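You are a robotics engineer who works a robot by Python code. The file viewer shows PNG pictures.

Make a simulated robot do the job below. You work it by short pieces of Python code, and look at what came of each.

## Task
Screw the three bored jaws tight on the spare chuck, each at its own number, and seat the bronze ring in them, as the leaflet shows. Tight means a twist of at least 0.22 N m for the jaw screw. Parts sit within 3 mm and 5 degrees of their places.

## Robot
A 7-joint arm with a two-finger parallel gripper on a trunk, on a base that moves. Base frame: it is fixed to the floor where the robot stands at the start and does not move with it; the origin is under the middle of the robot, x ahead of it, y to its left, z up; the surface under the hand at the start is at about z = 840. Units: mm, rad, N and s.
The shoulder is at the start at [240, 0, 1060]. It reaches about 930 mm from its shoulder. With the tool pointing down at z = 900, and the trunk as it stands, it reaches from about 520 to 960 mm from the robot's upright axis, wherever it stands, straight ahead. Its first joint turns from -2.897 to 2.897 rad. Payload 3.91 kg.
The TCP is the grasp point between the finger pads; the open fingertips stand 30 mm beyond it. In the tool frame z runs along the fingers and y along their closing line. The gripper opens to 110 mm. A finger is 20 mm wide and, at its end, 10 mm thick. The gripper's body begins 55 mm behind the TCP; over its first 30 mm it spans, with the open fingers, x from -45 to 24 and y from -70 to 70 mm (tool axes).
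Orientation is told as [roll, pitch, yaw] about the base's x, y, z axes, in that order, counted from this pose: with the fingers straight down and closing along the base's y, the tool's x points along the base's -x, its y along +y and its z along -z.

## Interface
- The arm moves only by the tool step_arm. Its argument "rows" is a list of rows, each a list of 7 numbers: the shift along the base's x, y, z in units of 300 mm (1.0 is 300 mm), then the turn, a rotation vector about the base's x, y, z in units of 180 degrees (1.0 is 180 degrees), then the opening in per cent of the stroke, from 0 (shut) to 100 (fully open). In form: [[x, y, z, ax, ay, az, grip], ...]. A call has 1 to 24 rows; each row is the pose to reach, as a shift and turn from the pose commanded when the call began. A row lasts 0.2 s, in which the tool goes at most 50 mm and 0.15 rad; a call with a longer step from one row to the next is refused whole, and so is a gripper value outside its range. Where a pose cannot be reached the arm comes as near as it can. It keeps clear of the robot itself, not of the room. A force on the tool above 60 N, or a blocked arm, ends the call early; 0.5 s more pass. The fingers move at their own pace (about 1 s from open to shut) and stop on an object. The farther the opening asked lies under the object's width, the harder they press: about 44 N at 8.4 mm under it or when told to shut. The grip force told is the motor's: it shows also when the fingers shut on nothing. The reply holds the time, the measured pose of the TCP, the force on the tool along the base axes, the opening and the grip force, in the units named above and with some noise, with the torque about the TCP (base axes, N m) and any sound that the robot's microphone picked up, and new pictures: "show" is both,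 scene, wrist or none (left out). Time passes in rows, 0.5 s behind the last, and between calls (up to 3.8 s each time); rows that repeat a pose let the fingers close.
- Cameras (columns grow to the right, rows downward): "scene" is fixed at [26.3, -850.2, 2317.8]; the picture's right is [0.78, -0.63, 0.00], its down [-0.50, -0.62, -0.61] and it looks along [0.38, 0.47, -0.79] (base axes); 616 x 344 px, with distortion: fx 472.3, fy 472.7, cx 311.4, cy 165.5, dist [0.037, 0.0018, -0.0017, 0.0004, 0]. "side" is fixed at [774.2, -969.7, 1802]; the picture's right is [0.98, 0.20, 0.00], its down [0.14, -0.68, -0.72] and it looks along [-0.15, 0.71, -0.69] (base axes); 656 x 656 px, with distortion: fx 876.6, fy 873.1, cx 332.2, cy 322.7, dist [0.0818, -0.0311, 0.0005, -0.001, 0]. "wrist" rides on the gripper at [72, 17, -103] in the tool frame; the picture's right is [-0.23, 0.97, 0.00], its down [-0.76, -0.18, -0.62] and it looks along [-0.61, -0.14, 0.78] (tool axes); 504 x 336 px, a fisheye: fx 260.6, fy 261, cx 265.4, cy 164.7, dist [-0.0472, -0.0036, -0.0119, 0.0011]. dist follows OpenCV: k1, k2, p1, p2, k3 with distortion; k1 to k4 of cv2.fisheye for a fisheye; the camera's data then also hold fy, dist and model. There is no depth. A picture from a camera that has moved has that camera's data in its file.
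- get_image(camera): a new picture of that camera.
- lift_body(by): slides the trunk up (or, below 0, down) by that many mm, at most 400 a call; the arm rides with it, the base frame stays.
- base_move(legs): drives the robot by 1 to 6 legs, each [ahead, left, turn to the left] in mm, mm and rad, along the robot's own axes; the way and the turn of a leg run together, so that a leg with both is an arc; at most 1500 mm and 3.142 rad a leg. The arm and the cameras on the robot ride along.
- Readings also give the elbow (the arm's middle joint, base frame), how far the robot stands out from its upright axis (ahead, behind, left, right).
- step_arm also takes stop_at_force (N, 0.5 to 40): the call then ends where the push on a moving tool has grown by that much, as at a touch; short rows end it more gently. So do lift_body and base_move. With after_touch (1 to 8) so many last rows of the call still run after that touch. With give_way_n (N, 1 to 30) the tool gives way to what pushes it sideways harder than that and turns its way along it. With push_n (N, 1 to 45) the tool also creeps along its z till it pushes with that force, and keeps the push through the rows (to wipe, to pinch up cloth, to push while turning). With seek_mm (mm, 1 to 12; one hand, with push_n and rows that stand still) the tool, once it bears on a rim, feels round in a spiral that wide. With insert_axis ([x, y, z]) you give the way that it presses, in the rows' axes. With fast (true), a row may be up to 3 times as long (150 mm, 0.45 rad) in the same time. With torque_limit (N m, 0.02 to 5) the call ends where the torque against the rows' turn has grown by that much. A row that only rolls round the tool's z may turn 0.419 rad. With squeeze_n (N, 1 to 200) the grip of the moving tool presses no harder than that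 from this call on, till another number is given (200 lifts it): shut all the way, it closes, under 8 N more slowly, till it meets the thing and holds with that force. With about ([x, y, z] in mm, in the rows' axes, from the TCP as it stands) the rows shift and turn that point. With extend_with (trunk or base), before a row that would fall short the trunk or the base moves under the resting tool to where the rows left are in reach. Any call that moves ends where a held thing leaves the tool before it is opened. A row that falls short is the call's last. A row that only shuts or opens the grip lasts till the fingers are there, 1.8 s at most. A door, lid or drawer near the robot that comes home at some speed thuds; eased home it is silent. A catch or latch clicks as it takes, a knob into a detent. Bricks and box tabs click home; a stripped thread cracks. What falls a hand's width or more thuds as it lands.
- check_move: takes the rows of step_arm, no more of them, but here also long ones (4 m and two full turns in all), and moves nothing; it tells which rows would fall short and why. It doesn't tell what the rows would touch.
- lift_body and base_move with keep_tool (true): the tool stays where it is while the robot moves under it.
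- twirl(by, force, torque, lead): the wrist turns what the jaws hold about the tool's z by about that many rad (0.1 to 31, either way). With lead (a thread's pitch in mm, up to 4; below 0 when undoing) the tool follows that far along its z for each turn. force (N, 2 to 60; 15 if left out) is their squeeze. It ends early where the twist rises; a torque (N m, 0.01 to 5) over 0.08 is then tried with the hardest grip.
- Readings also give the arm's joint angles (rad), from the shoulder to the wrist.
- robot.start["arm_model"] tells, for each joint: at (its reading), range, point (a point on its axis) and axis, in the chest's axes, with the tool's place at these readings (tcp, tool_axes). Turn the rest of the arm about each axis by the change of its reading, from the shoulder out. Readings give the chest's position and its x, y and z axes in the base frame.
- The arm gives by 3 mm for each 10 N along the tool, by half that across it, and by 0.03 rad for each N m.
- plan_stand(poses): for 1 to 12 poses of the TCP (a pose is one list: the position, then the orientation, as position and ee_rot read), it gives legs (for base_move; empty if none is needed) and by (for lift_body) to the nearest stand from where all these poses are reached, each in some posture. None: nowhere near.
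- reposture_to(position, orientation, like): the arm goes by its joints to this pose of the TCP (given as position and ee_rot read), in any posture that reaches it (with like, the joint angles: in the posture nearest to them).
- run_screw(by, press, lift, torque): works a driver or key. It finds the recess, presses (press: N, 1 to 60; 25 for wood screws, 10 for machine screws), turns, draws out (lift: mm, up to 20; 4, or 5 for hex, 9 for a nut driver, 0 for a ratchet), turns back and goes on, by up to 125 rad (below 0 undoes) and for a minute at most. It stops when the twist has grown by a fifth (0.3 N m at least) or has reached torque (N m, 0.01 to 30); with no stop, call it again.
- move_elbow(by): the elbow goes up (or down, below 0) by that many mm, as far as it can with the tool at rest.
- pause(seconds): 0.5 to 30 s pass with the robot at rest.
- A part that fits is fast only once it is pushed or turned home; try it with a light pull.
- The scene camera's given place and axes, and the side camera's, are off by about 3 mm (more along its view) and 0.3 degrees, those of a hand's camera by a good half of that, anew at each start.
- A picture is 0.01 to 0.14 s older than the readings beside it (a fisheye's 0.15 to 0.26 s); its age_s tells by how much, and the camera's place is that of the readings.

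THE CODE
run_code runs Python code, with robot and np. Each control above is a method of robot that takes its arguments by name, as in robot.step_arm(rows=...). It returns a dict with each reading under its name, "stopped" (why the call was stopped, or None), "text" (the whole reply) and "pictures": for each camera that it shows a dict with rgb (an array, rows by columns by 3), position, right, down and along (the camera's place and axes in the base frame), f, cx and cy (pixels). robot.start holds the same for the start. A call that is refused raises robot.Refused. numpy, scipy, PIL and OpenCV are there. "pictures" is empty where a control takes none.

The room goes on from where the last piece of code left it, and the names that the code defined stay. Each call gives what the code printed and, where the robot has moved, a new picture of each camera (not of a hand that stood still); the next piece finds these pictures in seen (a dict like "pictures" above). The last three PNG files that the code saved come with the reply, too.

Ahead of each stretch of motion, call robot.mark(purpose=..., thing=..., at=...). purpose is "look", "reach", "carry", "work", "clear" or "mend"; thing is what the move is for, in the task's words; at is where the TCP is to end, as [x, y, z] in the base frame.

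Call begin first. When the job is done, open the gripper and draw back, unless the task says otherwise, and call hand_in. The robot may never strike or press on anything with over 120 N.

Request:
begin()

```text
The code runs in /workdir/runs/start0.
clock: 0.0
position: [483.4, -240.3, 1121.2]
ee_rot: [0.001, 0.0, 0.0]
force: [-0.3, 0.5, -1.8]
wrist_torque: [0.0, 0.04, -0.03]
gripper_width: 109.9
grip_force: 0.1
joint angles: [-0.356, 1.911, 0.99, 2.049, 0.976, 1.881, 1.251]
elbow: [562.9, 90.5, 1196.5]
trunk travel left (down, up): [-575.0, 107.0]
robot x, y, heading: [0.6, 1.2, -0.001]
stands out: [636.0, 340.0, 340.0, 340.0]
chest position: [140.4, -0.8, 1060.7]
chest axes: [[1.0, 0.0, 0.0], [0.0, 1.0, 0.0], [0.0, 0.0, 1.0]]
at 0 s; pictures: scene, wrist, side
```

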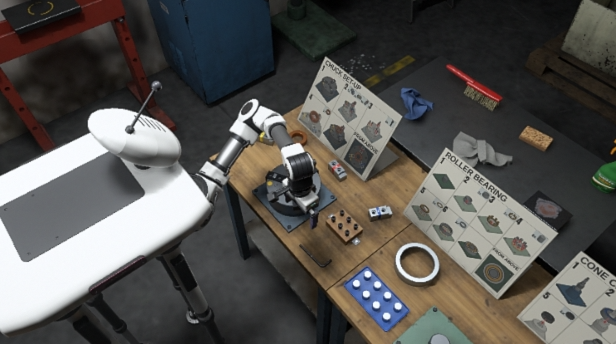

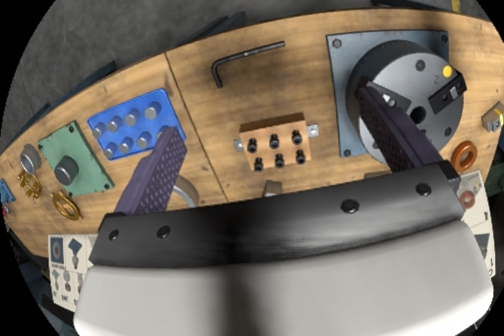

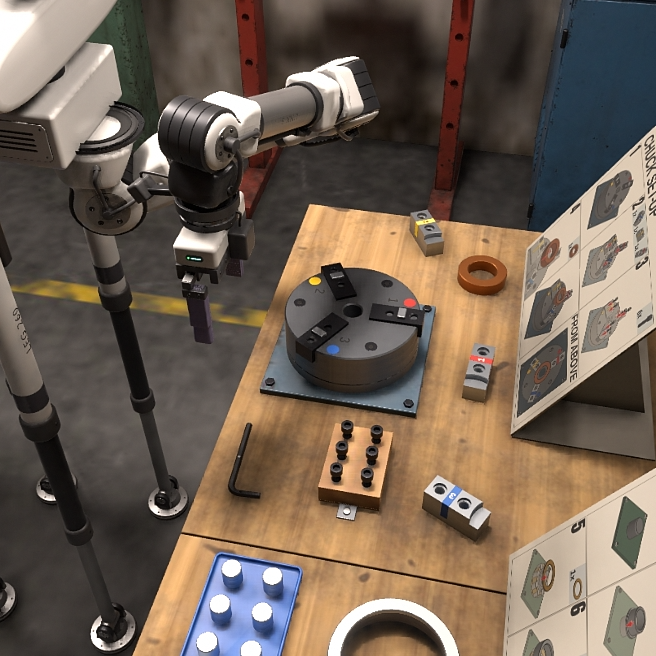

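```python
from PIL import Image
import cv2, os
print(robot.start.keys())
for k,v in robot.start.items():
    if k!='pictures': print(k, v)
P=robot.start['pictures']
for k,v in P.items():
    print(k,{a:b for a,b in v.items() if a!='rgb'})
def crop(img,box,s,name):
    im=Image.fromarray(img).crop(box)
    im=im.resize((im.width*s,im.height*s),Image.LANCZOS); im.save(name)
crop(P['scene']['rgb'],(290,50,420,190),7,'a.png')
crop(P['side']['rgb'],(490,110,656,450),4,'b.png')
crop(P['side']['rgb'],(220,190,530,550),3,'c.png')
print(os.getcwd(), os.listdir('.'))
```

```text
dict_keys(['stopped', 'text', 'clock', 'position', 'ee_rot', 'force', 'wrist_torque', 'gripper_width', 'grip_force', 'joint angles', 'elbow', 'trunk travel left (down, up)', 'robot x, y, heading', 'stands out', 'chest position', 'chest axes', 'pictures', 'arm_model'])
stopped None
text clock: 0.0
position: [483.4, -240.3, 1121.2]
ee_rot: [0.001, 0.0, 0.0]
force: [-0.3, 0.5, -1.8]
wrist_torque: [0.0, 0.04, -0.03]
gripper_width: 109.9
grip_force: 0.1
joint angles: [-0.356, 1.911, 0.99, 2.049, 0.976, 1.881, 1.251]
elbow: [562.9, 90.5, 1196.5]
trunk travel left (down, up): [-575.0, 107.0]
robot x, y, heading: [0.6, 1.2, -0.001]
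stands out: [636.0, 340.0, 340.0, 340.0]
chest position: [140.4, -0.8, 1060.7]
chest axes: [[1.0, 0.0, 0.0], [0.0, 1.0, 0.0], [0.0, 0.0, 1.0]]
clock 0.0
position [483.4, -240.3, 1121.2]
ee_rot [0.001, 0.0, 0.0]
force [-0.3, 0.5, -1.8]
wrist_torque [0.0, 0.04, -0.03]
gripper_width 109.9
grip_force 0.1
joint angles [-0.356, 1.911, 0.99, 2.049, 0.976, 1.881, 1.251]
elbow [562.9, 90.5, 1196.5]
trunk travel left (down, up) [-575.0, 107.0]
robot x, y, heading [0.6, 1.2, -0.001]
stands out [636.0, 340.0, 340.0, 340.0]
chest position [140.4, -0.8, 1060.7]
chest axes [[1.0, 0.0, 0.0], [0.0, 1.0, 0.0], [0.0, 0.0, 1.0]]
arm_model {'at': [-0.35657, 1.91079, 0.99013, 2.04919, 0.97512, 1.88077, 1.25105], 'range': [[-2.86234, 2.86234], [-1.15192, 2.16421], [-2.56563, 2.56563], [0.03491, 2.56563], [-2.86234, 2.86234], [-2.00713, 2.00713], [-3.00197, 3.00197]], 'point': [[100.0, 0.0, 100.0], [100.0, 0.0, 0.0], [195.4, 35.5, 36.0], [422.3, 88.6, 138.3], [417.4, -19.0, 192.3], [344.0, -240.2, 267.1], [344.0, -240.3, 197.1]], 'axis': [[0.0, 0.0, -1.0], [0.3491, -0.9371, 0.0], [0.8834, 0.3291, 0.3335], [0.4528, -0.4167, -0.7882], [-0.2998, -0.9037, 0.3056], [0.9491, -0.3149, -0.0001], [-0.0003, -0.0004, -1.0]], 'slides': [False, False, False, False, False, False, False], 'tcp': [343.9, -240.3, 62.1], 'tool_axes': [[-1.0, 0.0006, 0.0003], [0.0006, 1.0, -0.0004], [-0.0003, -0.0004, -1.0]]}
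scene {'position': array([  26.3, -850.2, 2317.8]), 'right': array([ 0.7766, -0.63  ,  0.    ]), 'down': array([-0.4991, -0.6152, -0.6102]), 'along': array([ 0.3845,  0.4739, -0.7922]), 'f': 472.3, 'cx': 311.4, 'cy': 165.5, 'fy': 472.7, 'dist': array([ 0.037 ,  0.0018, -0.0017,  0.0004,  0.    ]), 'model': 'radial', 'age_s': 0.108}
wrist {'position': array([ 411.8, -223. , 1225.5]), 'right': array([ 0.2274,  0.9738, -0.0015]), 'down': array([ 0.7615, -0.1769,  0.6237]), 'along': array([ 0.607 , -0.143 , -0.7818]), 'f': 260.6, 'cx': 265.4, 'cy': 164.7, 'fy': 261.0, 'dist': array([-0.0472, -0.0036, -0.0119,  0.0011]), 'model': 'fisheye', 'age_s': 0.209}
side {'position': array([ 774.2, -969.7, 1802. ]), 'right': array([0.9789, 0.2046, 0.    ]), 'down': array([ 0.1415, -0.677 , -0.7222]), 'along': array([-0.1477,  0.7069, -0.6917]), 'f': 876.6, 'cx': 332.2, 'cy': 322.7, 'fy': 873.1, 'dist': array([ 0.0818, -0.0311,  0.0005, -0.001 ,  0.    ]), 'model': 'radial', 'age_s': 0.076}
/workdir/runs/start0 ['now.json', '.link', '.new', 'a.png', '.mark', 'c.png', '.shown', 'printed.txt', 'pics', 'b.png']
at 0 s; pictures: a.png, b.png, c.png
```

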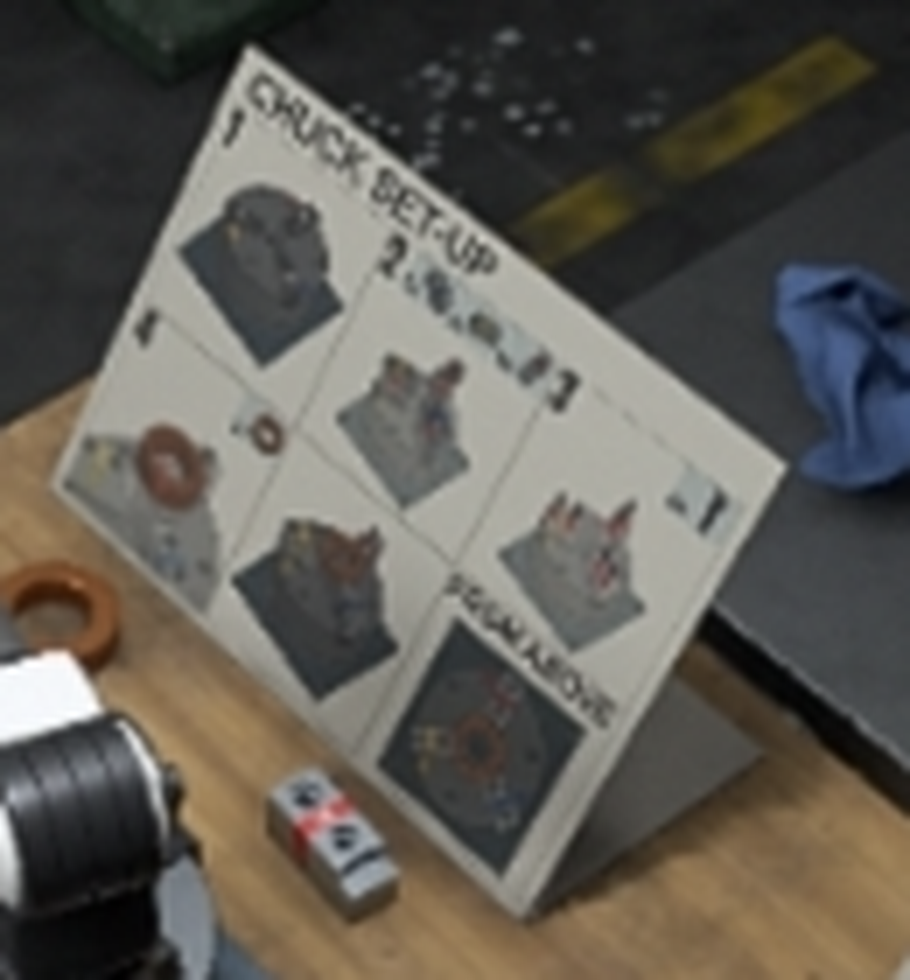

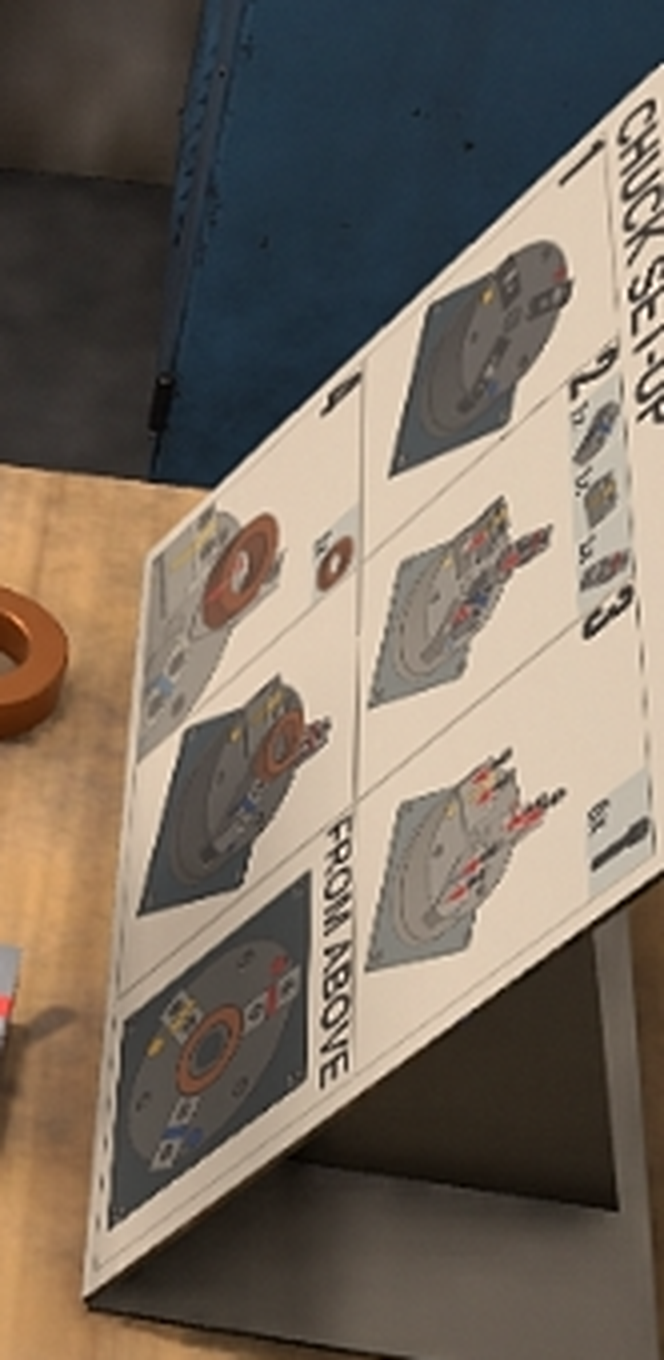

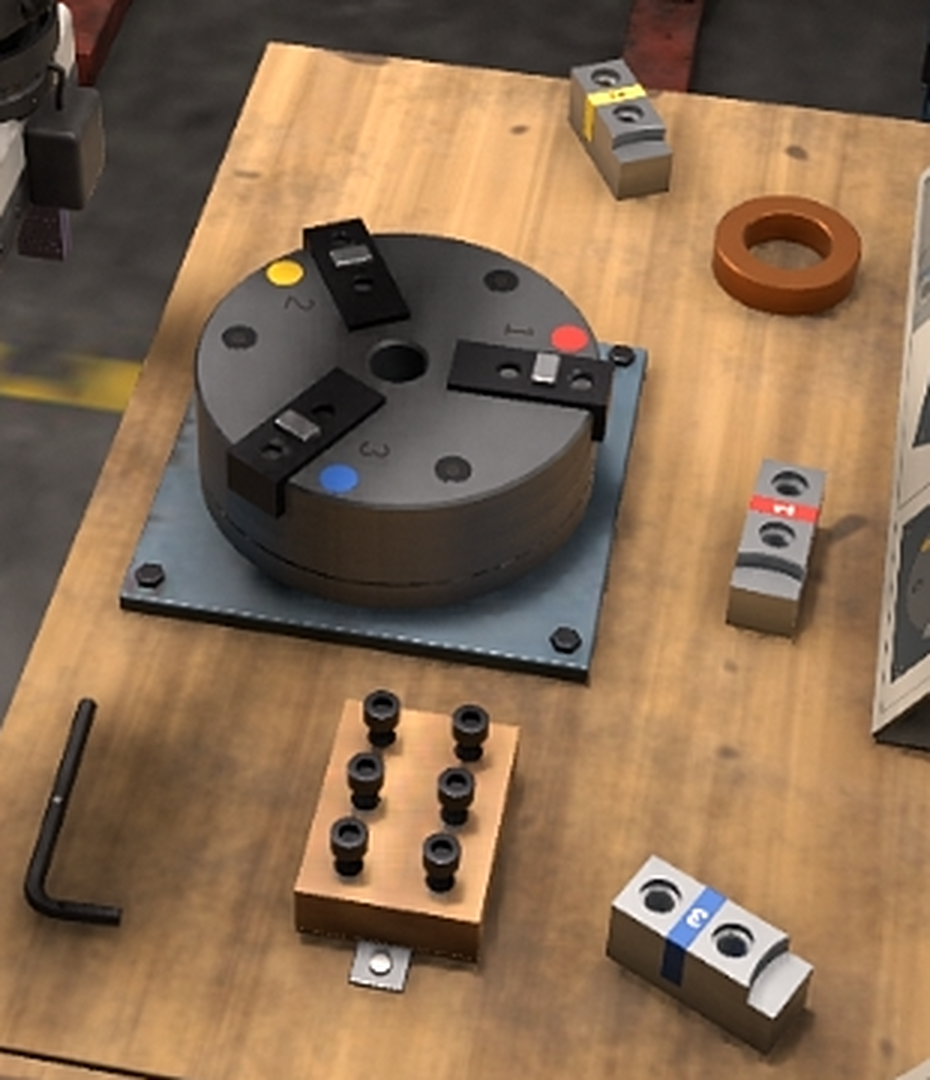

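```python
from scipy.spatial.transform import Rotation as Rot
from scipy.optimize import least_squares
from PIL import ImageDraw
def Kmat(c): return np.array([[c['f'],0,c['cx']],[0,c['fy'],c['cy']],[0,0,1.]])
def Rmat(c): return np.array([c['right'],c['down'],c['along']],float)
def proj(c,X):
    X=np.atleast_2d(np.array(X,float)); Y=(X-c['position'])@Rmat(c).T
    if c['model']=='fisheye':
        r=np.hypot(Y[:,0],Y[:,1]); th=np.arctan2(r,Y[:,2]); k=c['dist']
        thd=th*(1+k[0]*th**2+k[1]*th**4+k[2]*th**6+k[3]*th**8)
        s=thd/np.maximum(r,1e-9)
        return np.c_[c['f']*Y[:,0]*s+c['cx'],c['fy']*Y[:,1]*s+c['cy']]
    x=Y[:,0]/Y[:,2]; y=Y[:,1]/Y[:,2]; k1,k2,p1,p2,k3=c['dist']; r2=x*x+y*y
    d=1+k1*r2+k2*r2**2+k3*r2**3
    return np.c_[c['f']*(x*d+2*p1*x*y+p2*(r2+2*x*x))+c['cx'],c['fy']*(y*d+p1*(r2+2*y*y)+2*p2*x*y)+c['cy']]
def ray(c,uv):
    uv=np.atleast_2d(np.array(uv,float))
    if c['model']=='fisheye':
        x=(uv[:,0]-c['cx'])/c['f']; y=(uv[:,1]-c['cy'])/c['fy']; thd=np.hypot(x,y); th=thd.copy(); k=c['dist']
        for _ in range(30):
            th=th-(th*(1+k[0]*th**2+k[1]*th**4+k[2]*th**6+k[3]*th**8)-thd)/(1+3*k[0]*th**2+5*k[1]*th**4+7*k[2]*th**6+9*k[3]*th**8)
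        s=np.sin(th)/np.maximum(thd,1e-9)
        d=np.c_[x*s,y*s,np.cos(th)]
    else:
        n=cv2.undistortPoints(uv.reshape(-1,1,2),Kmat(c),np.array(c['dist'],float)).reshape(-1,2)
        d=np.c_[n,np.ones(len(n))]
    d=d@np.linalg.inv(Rmat(c)).T
    return d/np.linalg.norm(d,axis=1)[:,None]
def onz(c,uv,z):
    d=ray(c,uv); t=(np.array(z)-c['position'][2])/d[:,2]
    return c['position']+d*t[:,None]
def tri(obs):
    A=np.zeros((3,3)); b=np.zeros(3)
    for c,uv in obs:
        d=ray(c,uv)[0]; M=np.eye(3)-np.outer(d,d); A+=M; b+=M@c['position']
    X=np.linalg.solve(A,b)
    return X,[np.round(proj(c,X)[0]-uv,1) for c,uv in obs]
def avg(cam,n=8):
    ims=[];cs=[]
    for i in range(n):
        r=robot.get_image(camera=cam); c=r['pictures'][cam]; ims.append(c['rgb'].astype(float)); cs.append(c)
    c=dict(c); c['rgb']=np.clip(np.mean(ims,0),0,255).round().astype(np.uint8)
    for k in ['position','right','down','along']: c[k]=np.mean([x[k] for x in cs],0)
    return c
def zoom(c,box,s,name,gamma=1.0,pts=None,grid=10):
    img=c['rgb'] if isinstance(c,dict) else c
    img=(255*(img/255.)**gamma).astype(np.uint8)
    im=Image.fromarray(img).crop(box); im=im.resize((im.width*s,im.height*s),Image.BICUBIC)
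    d=ImageDraw.Draw(im)
    if grid:
        for u in range((box[0]//grid+1)*grid,box[2],grid):
            x=(u-box[0]+.5)*s; d.line([x,0,x,6],fill=(255,255,0)); d.text((x+2,6),str(u),fill=(255,255,0))
        for v in range((box[1]//grid+1)*grid,box[3],grid):
            y=(v-box[1]+.5)*s; d.line([0,y,6,y],fill=(255,255,0)); d.text((8,y-4),str(v),fill=(255,255,0))
    if pts is not None:
        for u,v in pts:
            x=(u-box[0]+.5)*s;y=(v-box[1]+.5)*s; d.ellipse([x-1.2,y-1.2,x+1.2,y+1.2],fill=(0,255,0))
    im.save(name)
def ortho(c,x0,x1,y0,y1,z,s,name=None,gamma=1.0,grid=10,pts=None):
    # picture: right=+x, up=+y
    xs=np.arange(x0,x1,1/s); ys=np.arange(y1,y0,-1/s); X,Y=np.meshgrid(xs,ys)
    uv=proj(c,np.c_[X.ravel(),Y.ravel(),np.full(X.size,z)]).astype(np.float32)
    img=cv2.remap(c['rgb'],uv[:,0].reshape(X.shape),uv[:,1].reshape(X.shape),cv2.INTER_CUBIC)
    img=(255*(img/255.)**gamma).astype(np.uint8)
    im=Image.fromarray(img); d=ImageDraw.Draw(im)
    if grid:
        for u in range(int(x0//grid+1)*grid,int(x1),grid):
            x=(u-x0)*s; d.line([x,0,x,6],fill=(255,255,0)); d.text((x+2,6),str(u),fill=(255,255,0))
        for v in range(int(y0//grid+1)*grid,int(y1),grid):
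            y=(y1-v)*s; d.line([0,y,6,y],fill=(255,255,0)); d.text((8,y-4),str(v),fill=(255,255,0))
    if pts is not None:
        for p in pts:
            x=(p[0]-x0)*s;y=(y1-p[1])*s; d.ellipse([x-1.2,y-1.2,x+1.2,y+1.2],fill=(0,255,0))
    if name: im.save(name)
    return im
S0=avg('side'); C0=avg('scene'); W0=avg('wrist')
print(robot.get_image(camera='side')['text'])
zoom(W0,(190,10,504,210),4,'a.png',0.8,grid=20)
zoom(S0,(255,240,445,425),6,'b.png',0.6)
zoom(C0,(240,110,400,280),6,'c.png',0.8)
```

```text
taken
at 0 s; pictures: a.png, b.png, c.png
```

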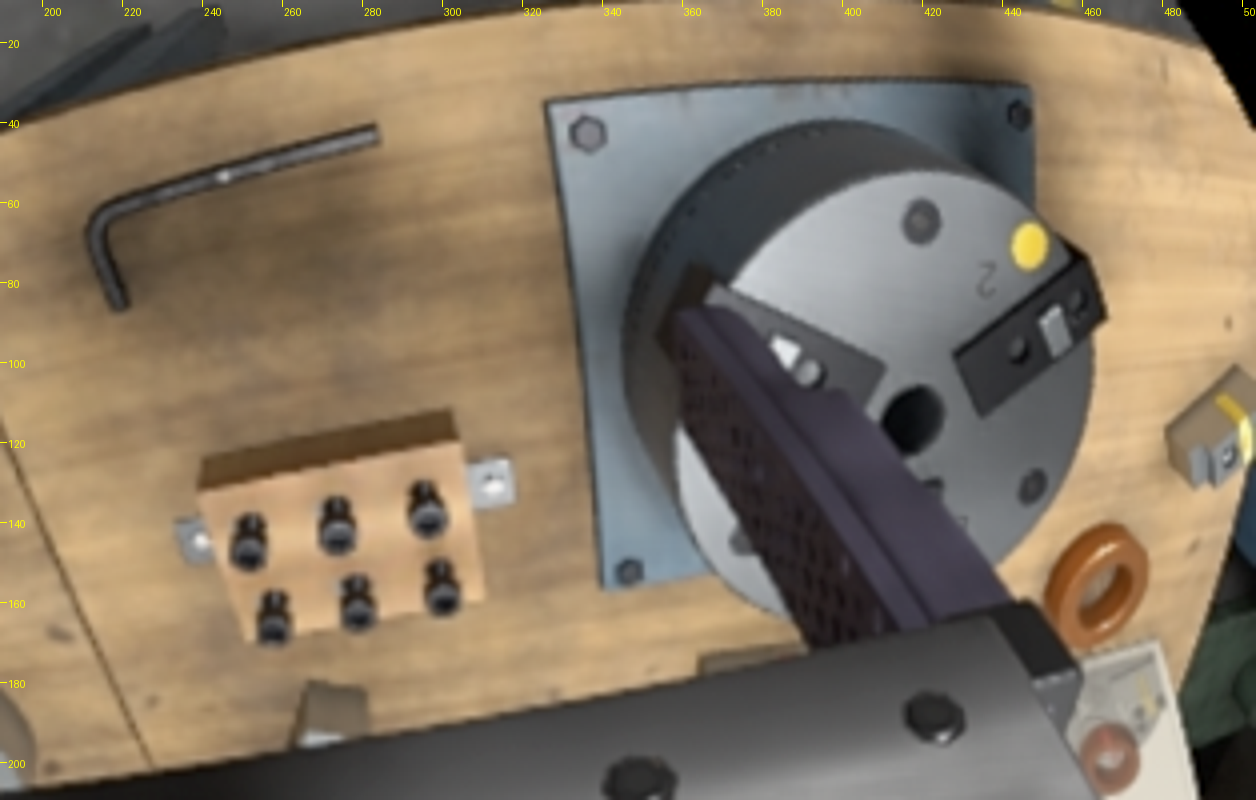

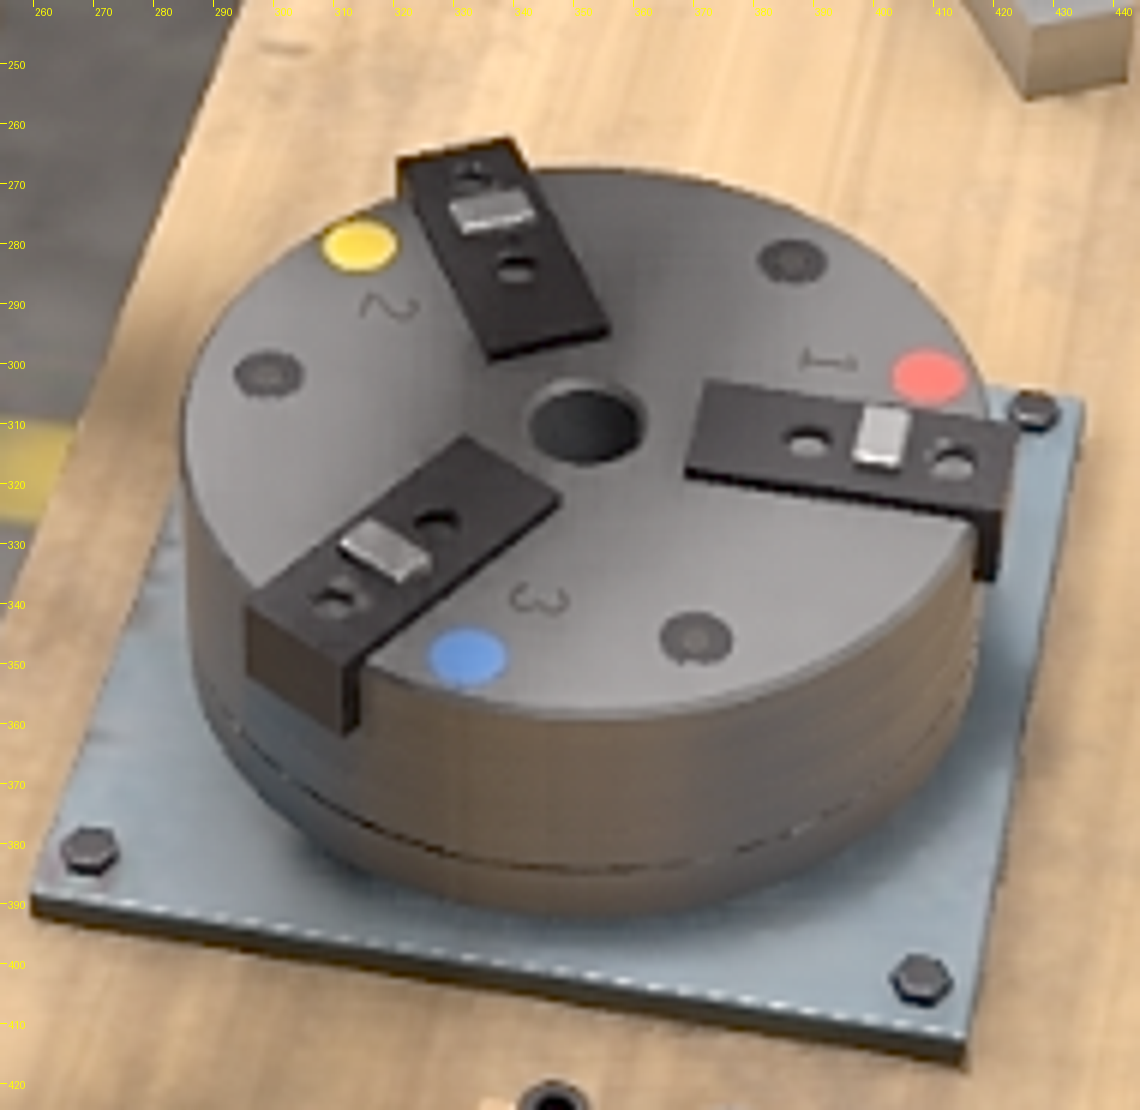

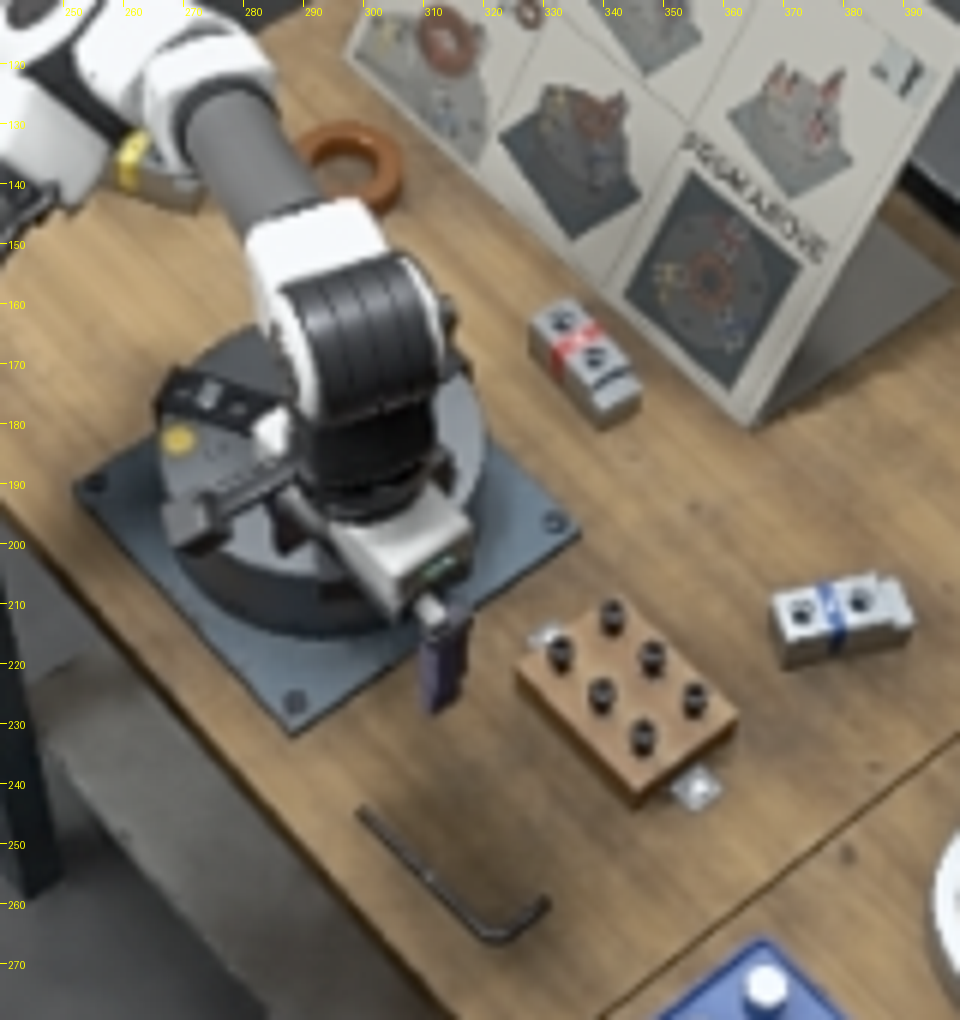

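```python
zoom(S0,(215,405,505,555),5,'a.png',0.7)
zoom(S0,(395,195,525,415),6,'b.png',0.8)
def px(box,s,x,y): return (box[0]+x/s-.5, box[1]+y/s-.5)
# leaflet corners
sc=[px((290,50),7,*p) for p in [(247,44),(785,466),(522,918),(52,487)]]
sd=[None,None,px((490,110),4,87,1302),px((490,110),4,147,553)]
BR=tri([(C0,sc[2]),(S0,sd[2])]); BL=tri([(C0,sc[3]),(S0,sd[3])]); print(BR,BL)
s4=[px((490,110),4,*p) for p in [(312,872),(305,1092),(110,1225),(118,1018)]]
c4=[px((290,50),7,*p) for p in [(457,612),(588,722),(505,875),(378,765)]]
Q=[tri([(C0,a),(S0,b)]) for a,b in zip(c4,s4)]
for q in Q: print(q)
pts=np.array([BR[0],BL[0]]+[q[0] for q in Q])
ex=(BR[0]-BL[0]); ex/=np.linalg.norm(ex)
ey=(Q[0][0]-Q[3][0]+Q[1][0]-Q[2][0]); ey-=ex*(ey@ex); ey/=np.linalg.norm(ey)
print(ex,ey)
s=4
U,V=np.meshgrid(np.arange(-10,330,1/s),np.arange(260,-10,-1/s))
X=BL[0]+U[...,None]*ex+V[...,None]*ey
uv=proj(S0,X.reshape(-1,3)).astype(np.float32)
Image.fromarray(cv2.remap(S0['rgb'],uv[:,0].reshape(U.shape),uv[:,1].reshape(U.shape),cv2.INTER_CUBIC)).save('c.png')
```

```text
(array([ 861.03332472, -145.98648476,  827.28487639]), [array([0. , 0.2]), array([ 0.4, -0.5])]) (array([859.22556319, 274.87105566, 832.04687527]), [array([ 0.1, -0.5]), array([-0.8,  0.9])])
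(array([918.30115658, -18.14287151, 929.68960657]), [array([-0. ,  0.2]), array([ 0.4, -0.5])])
(array([ 919.29360839, -122.26857341,  927.92821239]), [array([-0. ,  0.8]), array([ 1.6, -1.8])])
(array([ 864.60562153, -125.99720017,  845.4882256 ]), [array([ 0. , -0.1]), array([-0.2,  0.2])])
(array([861.95401445, -22.90201813, 844.97727416]), [array([ 0. , -0.2]), array([-0.3,  0.3])])
[ 0.00429511 -0.99992677 -0.01131416] [ 0.55371099 -0.00704333  0.83267913]
at 0 s; pictures: a.png, b.png, c.png
```

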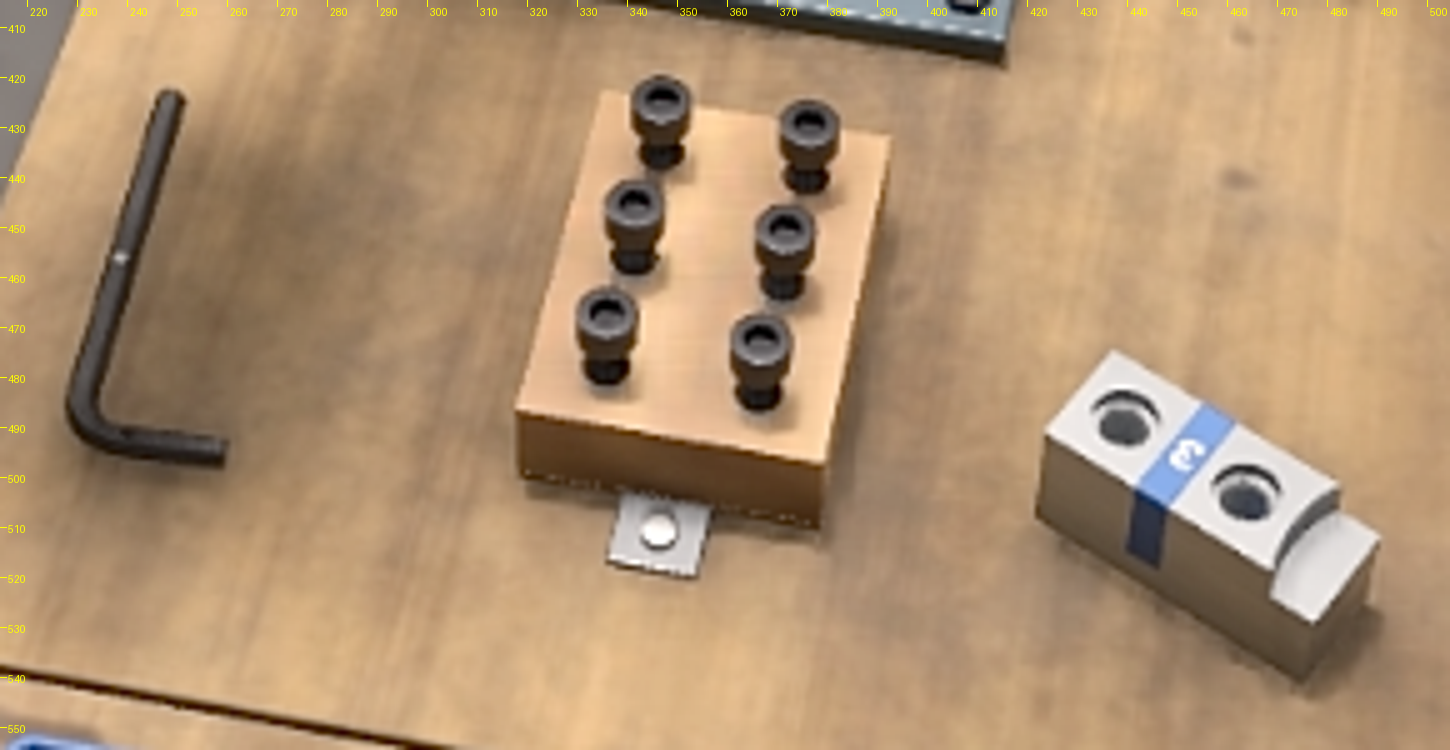

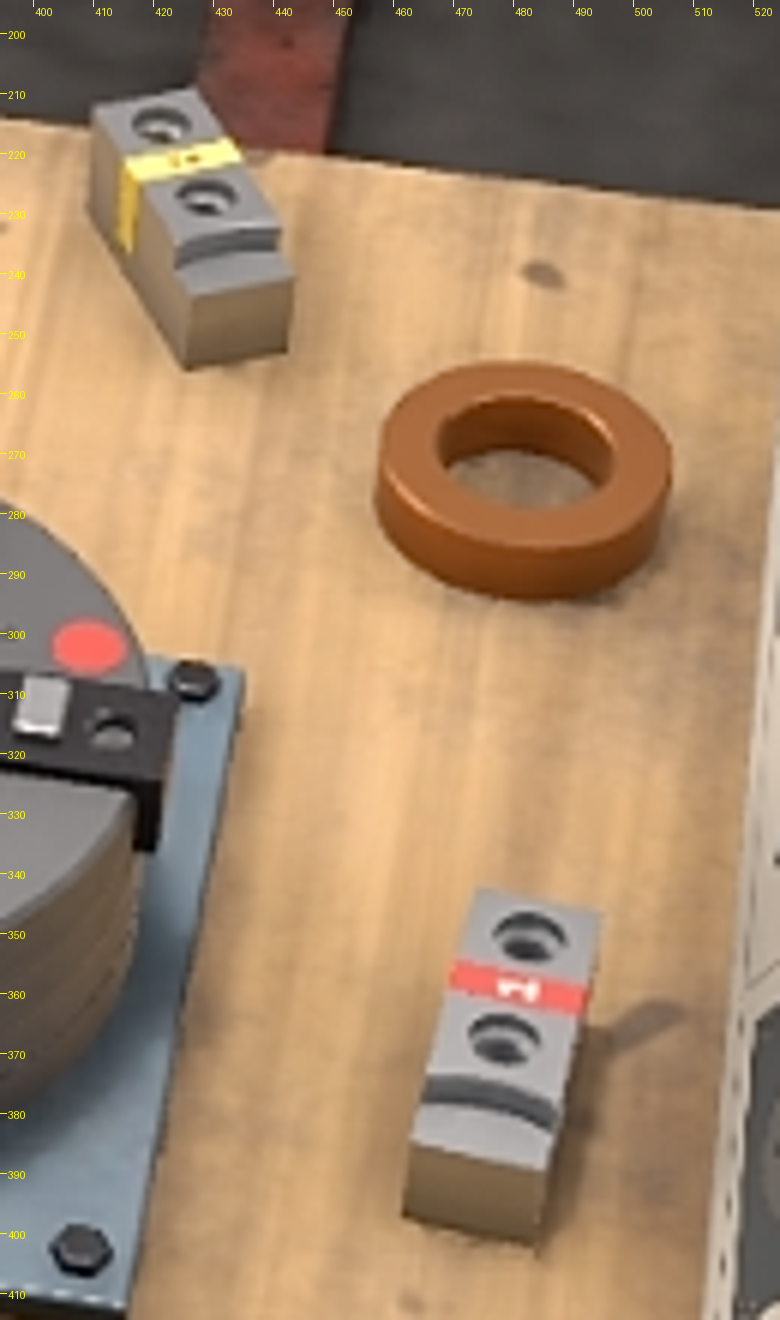

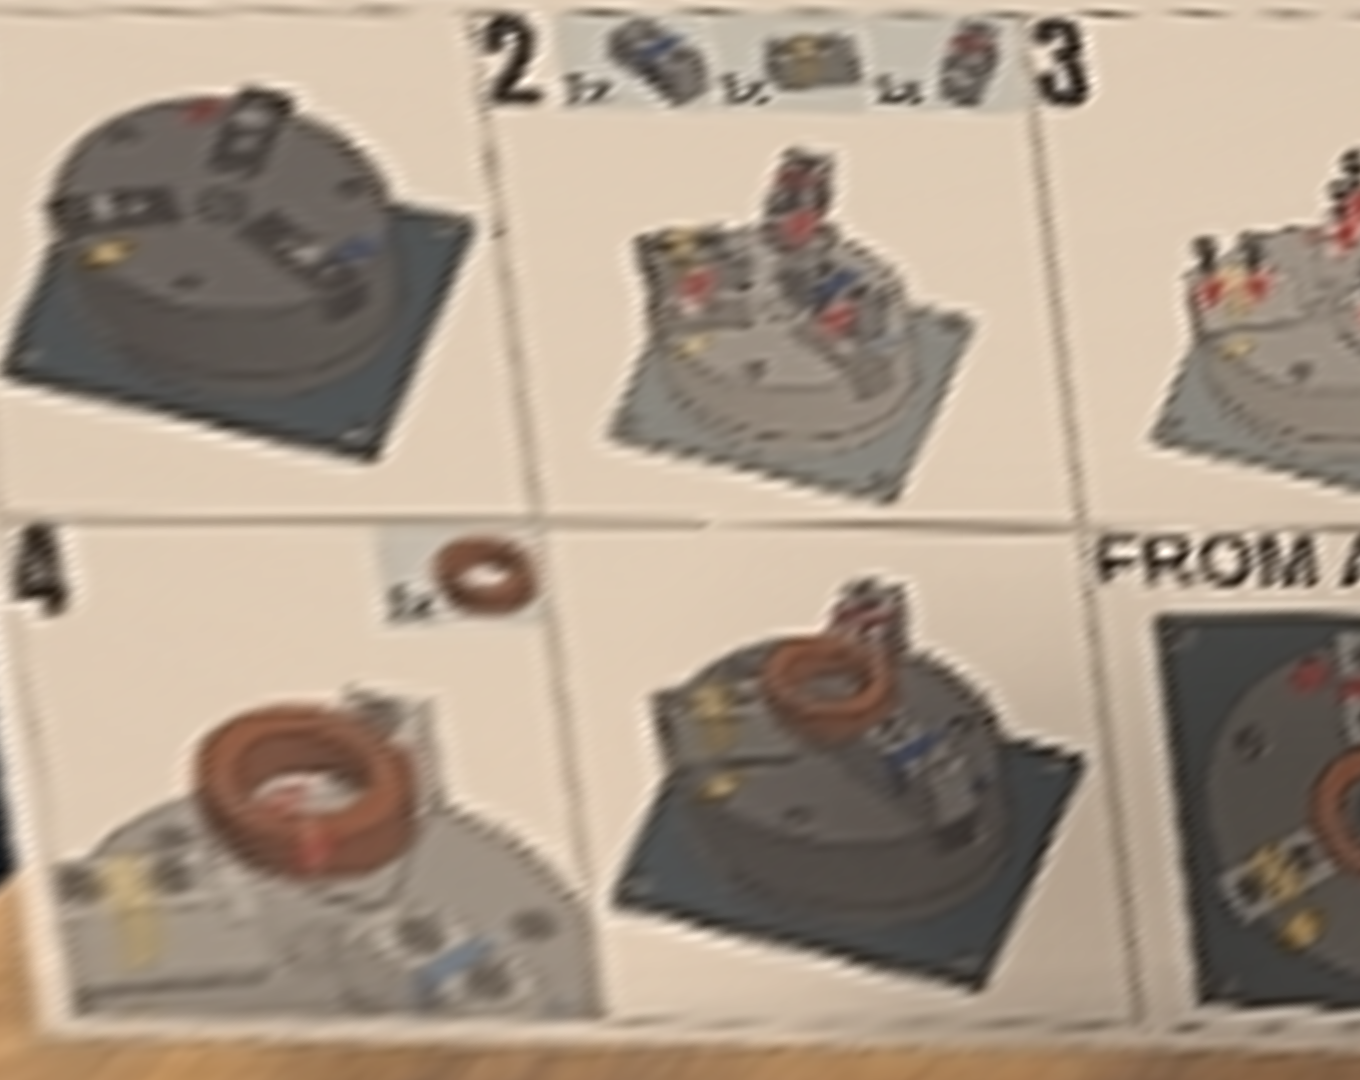

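```python
w=lambda x,y:px((190,10),4,x,y)
sb=lambda x,y:px((255,240),6,x,y)
sa=lambda x,y:px((215,405),5,x,y)
s2=lambda x,y:px((395,195),6,x,y)
cc=lambda x,y:px((240,110),6,x,y)
F={
'yellowdot':[(W0,w(1029,245)),(S0,sb(359,246)),(C0,cc(179,440))],
'boltA':[(W0,w(921,221)),(S0,sb(268,374))],
'boltB':[(W0,w(1032,487)),(S0,sb(792,261))],
'centre':[(W0,w(914,420)),(S0,sb(586,423))],
'hexFL':[(W0,w(588,134)),(S0,sb(90,847)),(C0,cc(294,701))],
'hexFR':[(W0,w(630,572)),(S0,sb(921,976)),(C0,cc(555,521))],
'plateFL':[(W0,w(546,102)),(S0,sb(32,893)),(C0,cc(292,733))],
'plateFR':[(W0,w(604,590)),(S0,sb(966,1040)),(C0,cc(581,533))],
'key2':[(W0,w(1054,331)),(S0,sb(492,208)),(C0,cc(209,393))],
'h2in':[(W0,w(1018,350)),(S0,sb(515,267))],
'sc1':[(W0,w(428,517)),(S0,sa(661,97)),(C0,cc(560,651))],
'sc2':[(W0,w(337,535)),(S0,sa(634,202)),(C0,cc(601,692))],
'sc3':[(W0,w(248,552)),(S0,sa(607,309)),(C0,cc(643,734))],
'sc4':[(W0,w(443,598)),(S0,sa(809,123)),(C0,cc(611,613))],
'sc5':[(W0,w(358,614)),(S0,sa(785,228)),(C0,cc(652,654))],
'sc6':[(W0,w(273,629)),(S0,sa(760,337)),(C0,cc(694,696))],
'keydot':[(W0,w(223,176)),(S0,sa(121,257)),(C0,cc(429,877))],
'rivet':[(W0,w(200,541)),(S0,sa(659,529)),(C0,cc(697,788))],
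'ring':[(W0,w(1103,588)),(S0,s2(526,453)),(C0,cc(348,164))],
'j1out':[(S0,s2(530,935)),(C0,cc(564,321))],
'j1in':[(S0,s2(505,1038)),(C0,cc(595,358))],
'j3out':[(S0,sa(1126,418)),(C0,cc(801,611))],
'j3in':[(S0,sa(1247,492)),(C0,cc(862,600))],
'j2in':[(W0,w(1228,457)),(S0,s2(207,198))],
}
for k,o in F.items():
    X,e=tri(o); X2,e2=tri(o[:2]); print(k,X.round(1),[list(map(float,a)) for a in e],'| first two',X2.round(1))
```

```text
yellowdot [538.8  22.1 916.1] [[0.5, -0.9], [0.0, 0.1], [0.5, -0.1]] | first two [539.4  19.3 918.6]
boltA [528.  -34.  919.4] [[0.3, 0.2], [-0.2, 0.3]] | first two [528.  -34.  919.4]
boltB [648.8  34.9 919.7] [[0.1, 0.1], [-0.1, 0.2]] | first two [648.8  34.9 919.7]
centre [608.7 -33.2 917.8] [[-0.0, -0.0], [0.0, -0.0]] | first two [608.7 -33.2 917.8]
hexFL [ 504.6 -135.4  849. ] [[1.6, -0.6], [-0.8, -0.1], [0.8, 0.2]] | first two [ 505.6 -137.8  850.7]
hexFR [ 709.2 -135.9  849.7] [[1.3, -0.5], [-1.2, -0.2], [0.9, 0.1]] | first two [ 710.4 -137.6  850.2]
plateFL [ 492.3 -148.1  842.4] [[1.7, -0.0], [-1.2, 0.3], [0.6, 0.2]] | first two [ 493.2 -149.9  843.8]
plateFR [ 721.3 -148.1  842.5] [[1.0, -1.0], [-1.8, 0.1], [1.1, -0.4]] | first two [ 723.3 -149.6  843.7]
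key2 [571.1  32.9 925.1] [[1.0, -1.1], [-0.2, 0.3], [0.7, -0.1]] | first two [571.8  29.3 928. ]
h2in [581.   13.8 923.2] [[0.3, 0.2], [-0.2, 0.3]] | first two [581.   13.8 923.2]
sc1 [ 635.7 -223.9  885.9] [[1.4, -0.5], [-1.9, 0.2], [0.9, -0.2]] | first two [ 637.2 -225.1  886.6]
sc2 [ 635.7 -260.3  886.5] [[1.3, -0.5], [-1.8, -0.0], [0.9, -0.1]] | first two [ 637.3 -261.6  887. ]
sc3 [ 635.8 -296.3  886.9] [[1.3, -0.3], [-2.0, 0.1], [0.8, -0.2]] | first two [ 637.2 -297.5  887.4]
sc4 [ 676.2 -223.9  885.9] [[1.4, -0.6], [-1.8, -0.2], [1.0, -0.0]] | first two [ 677.9 -225.5  886.3]
sc5 [ 676.1 -260.1  886.2] [[1.2, -0.6], [-1.8, -0.3], [1.0, -0.1]] | first two [ 677.7 -261.5  886.6]
sc6 [ 675.8 -296.3  886.6] [[1.1, -0.5], [-1.9, -0.2], [0.9, -0.1]] | first two [ 677.4 -297.6  887. ]
keydot [ 496.8 -272.3  842.5] [[1.2, -0.5], [-1.2, -0.4], [0.8, 0.1]] | first two [ 497.9 -273.7  843.1]
rivet [ 656.1 -326.1  839.7] [[1.2, -0.4], [-1.7, -0.8], [1.0, 0.1]] | first two [ 657.6 -327.8  839.6]
ring [789.9 180.3 847.3] [[0.9, 0.1], [-0.3, 1.0], [0.3, 0.1]] | first two [789.9 179.  848. ]
j1out [806.1 -25.7 865.5] [[-0.2, 0.3], [0.0, -0.1]] | first two [806.1 -25.7 865.5]
j1in [803.2 -59.8 862.9] [[-0.2, 0.2], [0.0, -0.1]] | first two [803.2 -59.8 862.9]
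j3out [ 772.9 -283.3  862.8] [[0.4, -0.5], [0.0, 0.2]] | first two [ 772.9 -283.3  862.8]
j3in [ 805.4 -301.8  865.8] [[0.3, -0.5], [0.0, 0.2]] | first two [ 805.4 -301.8  865.8]
j2in [690.4 249.4 871.1] [[0.1, 0.1], [-0.0, 0.2]] | first two [690.4 249.4 871.1]
at 0 s; pictures: none, as the robot has not moved
```

```python
for i in range(4):
    r=robot.get_image(camera='wrist'); c=r['pictures']['wrist']; print(c['position'],c['right'],c['along'],c['age_s'], list(r.keys()))
R0=np.diag([-1.,1,-1])
def Rtool(rpy): return Rot.from_euler('xyz',rpy).as_matrix()@R0
print(W0['position'], Rtool(robot.start['ee_rot']).T@(W0['position']-robot.start['position']), Rmat(W0)@Rtool(robot.start['ee_rot']))
p0=np.array(robot.start['position'])
def chk(p,yaw):
    row=list((np.array(p)-p0)/300)+[0,0,yaw/180,60]
    return robot.check_move(rows=[row])['text']
for p,y in [((790,-292,880),-30),((575,-90,960),60),((804,-42,880),88),((673,-33,960),0),((685,265,880),120),((685,265,880),-60),((575,23,960),120),((575,23,960),-60),((790,180,875),0),((636,-296,905),0)]:
    print(p,y,chk(p,y))
print(open('now.json').read()[:1500])
```

```text
[ 411.8 -223.  1225.5] [ 0.2274  0.9738 -0.0015] [ 0.607  -0.143  -0.7818] 0.209 ['stopped', 'text', 'taken', 'pictures']
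[ 411.8 -223.  1225.5] [ 0.2274  0.9738 -0.0015] [ 0.607  -0.143  -0.7818] 0.209 ['stopped', 'text', 'taken', 'pictures']
[ 411.8 -223.  1225.5] [ 0.2274  0.9738 -0.0015] [ 0.607  -0.143  -0.7818] 0.209 ['stopped', 'text', 'taken', 'pictures']
[ 411.8 -223.  1225.5] [ 0.2274  0.9738 -0.0015] [ 0.607  -0.143  -0.7818] 0.209 ['stopped', 'text', 'taken', 'pictures']
[ 411.8 -223.  1225.5] [  71.6          17.40429133 -104.28264785] [[-0.2274      0.97379801  0.0024738 ]
 [-0.7615     -0.17627621 -0.62387659]
 [-0.607      -0.14378173  0.78165661]]
(790, -292, 880) -30 every row is in reach
(575, -90, 960) 60 every row is in reach
(804, -42, 880) 88 every row is in reach
(673, -33, 960) 0 every row is in reach
(685, 265, 880) 120 every row is in reach
(685, 265, 880) -60 would fall short: row 1 (row 1: joint 6, 7 at its end (1 is at the shoulder); short by 184.0 mm and 0.332 rad; another posture of the arm reaches the last pose; with extend_with the robot looks for a place from which the rows are in reach)
(575, 23, 960) 120 every row is in reach
(575, 23, 960) -60 every row is in reach
(790, 180, 875) 0 every row is in reach
(636, -296, 905) 0 every row is in reach
{"scene": "pics/001_scene", "wrist": "pics/001_wrist", "side": "pics/001_side"}
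at 0 s; pictures: scene, wrist, side
```

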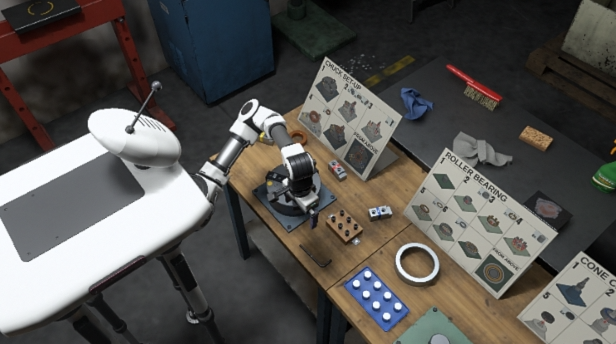

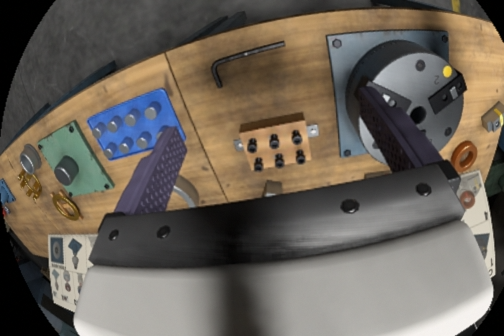

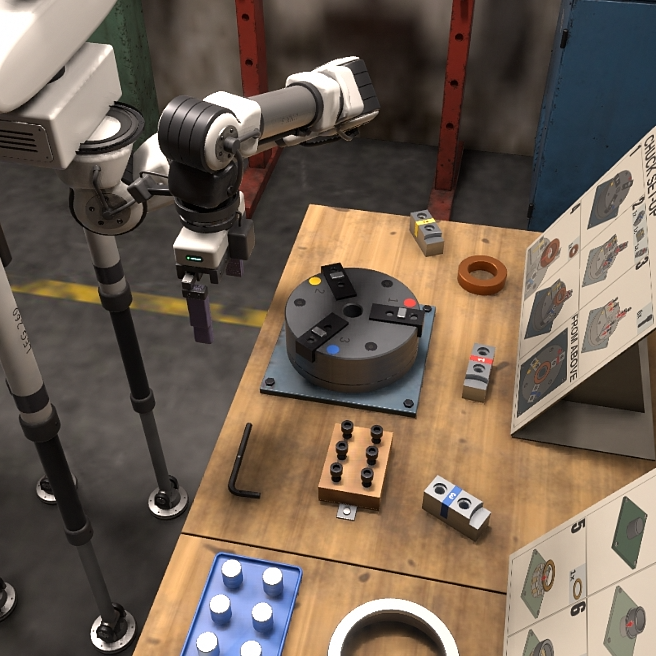

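```python
def adj(c,p):
    d=dict(c); R=Rmat(c); U,_,Vt=np.linalg.svd(R); R=U@Vt
    R2=Rot.from_rotvec(p[3:6]).as_matrix()@R
    d['position']=c['position']+R.T@p[:3]; d['right'],d['down'],d['along']=R2
    return d
names=[k for k in F if k not in('ring','j2in')]
X0=np.array([tri(F[k])[0] for k in names])
cams=[W0,S0,C0]
def ci(c): return [i for i,x in enumerate(cams) if x is c][0]
lev=[['yellowdot','boltA','boltB','centre'],['sc1','sc2','sc3','sc4','sc5','sc6'],['hexFL','hexFR'],['plateFL','plateFR'],['j1out','j1in','j3out','j3in']]
def res(p):
    cs=[adj(c,p[6*i:6*i+6]) for i,c in enumerate(cams)]; X=p[18:].reshape(-1,3); r=[]
    for k,x in zip(names,X):
        for c,uv in F[k]: r+=list((proj(cs[ci(c)],x)[0]-uv)/0.3)
    r+=list(p[:3]/1.5)+list(p[3:6]/.003)
    for i in(1,2): r+=list(p[6*i:6*i+3]/[3,3,5])+list(p[6*i+3:6*i+6]/.005)
    for g in lev:
        z=np.array([X[names.index(k),2] for k in g]); r+=list((z-z.mean())/.3)
    return np.array(r)
o=least_squares(res,np.r_[np.zeros(18),X0.ravel()],loss='soft_l1',x_scale='jac')
print(o.x[:18].reshape(3,6).round(4),np.sqrt(np.mean(o.fun**2)))
for k,x in zip(names,o.x[18:].reshape(-1,3)): print(k,x.round(1))
W0a,S0a,C0a=[adj(c,o.x[6*i:6*i+6]) for i,c in enumerate(cams)]
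ortho(S0a,500,720,-140,80,922,5,'a.png',0.6)
ortho(S0a,730,860,-350,10,867,4,'b.png',0.9)
ortho(S0a,630,860,120,320,867,4,'c.png',0.9)
```

```text
[[ 3.3710e-01  2.7540e-01  1.0700e-02  2.1000e-03 -5.0000e-04  1.8000e-03]
 [-2.1029e+00  1.5552e+00  2.0770e-01 -1.5000e-03  2.0000e-04  8.0000e-04]
 [ 1.7800e-01 -5.2510e-01 -3.2720e-01  4.0000e-04 -2.7000e-03  6.0000e-04]] 0.5520860374302246
yellowdot [538.1  15.9 922.3]
boltA [526.8 -36.3 922.3]
boltB [646.9  32.6 922.3]
centre [606.7 -36.  922.2]
hexFL [ 504.9 -138.9  853.1]
hexFR [ 708.8 -138.7  853. ]
plateFL [ 492.6 -151.1  846.3]
plateFR [ 721.5 -150.4  846.2]
key2 [570.2  26.6 931.2]
h2in [579.4  11.  926.5]
sc1 [ 636.  -225.7  888.7]
sc2 [ 636.2 -262.   888.7]
sc3 [ 636.3 -297.7  888.7]
sc4 [ 676.5 -226.   888.6]
sc5 [ 676.5 -261.9  888.6]
sc6 [ 676.3 -297.9  888.7]
keydot [ 497.4 -274.3  844.8]
rivet [ 656.7 -328.   841.5]
j1out [803.8 -34.4 875. ]
j1in [800.7 -70.5 874.9]
j3out [ 770.4 -292.9  874.9]
j3in [ 802.7 -309.1  875. ]
at 0 s; pictures: a.png, b.png, c.png
```

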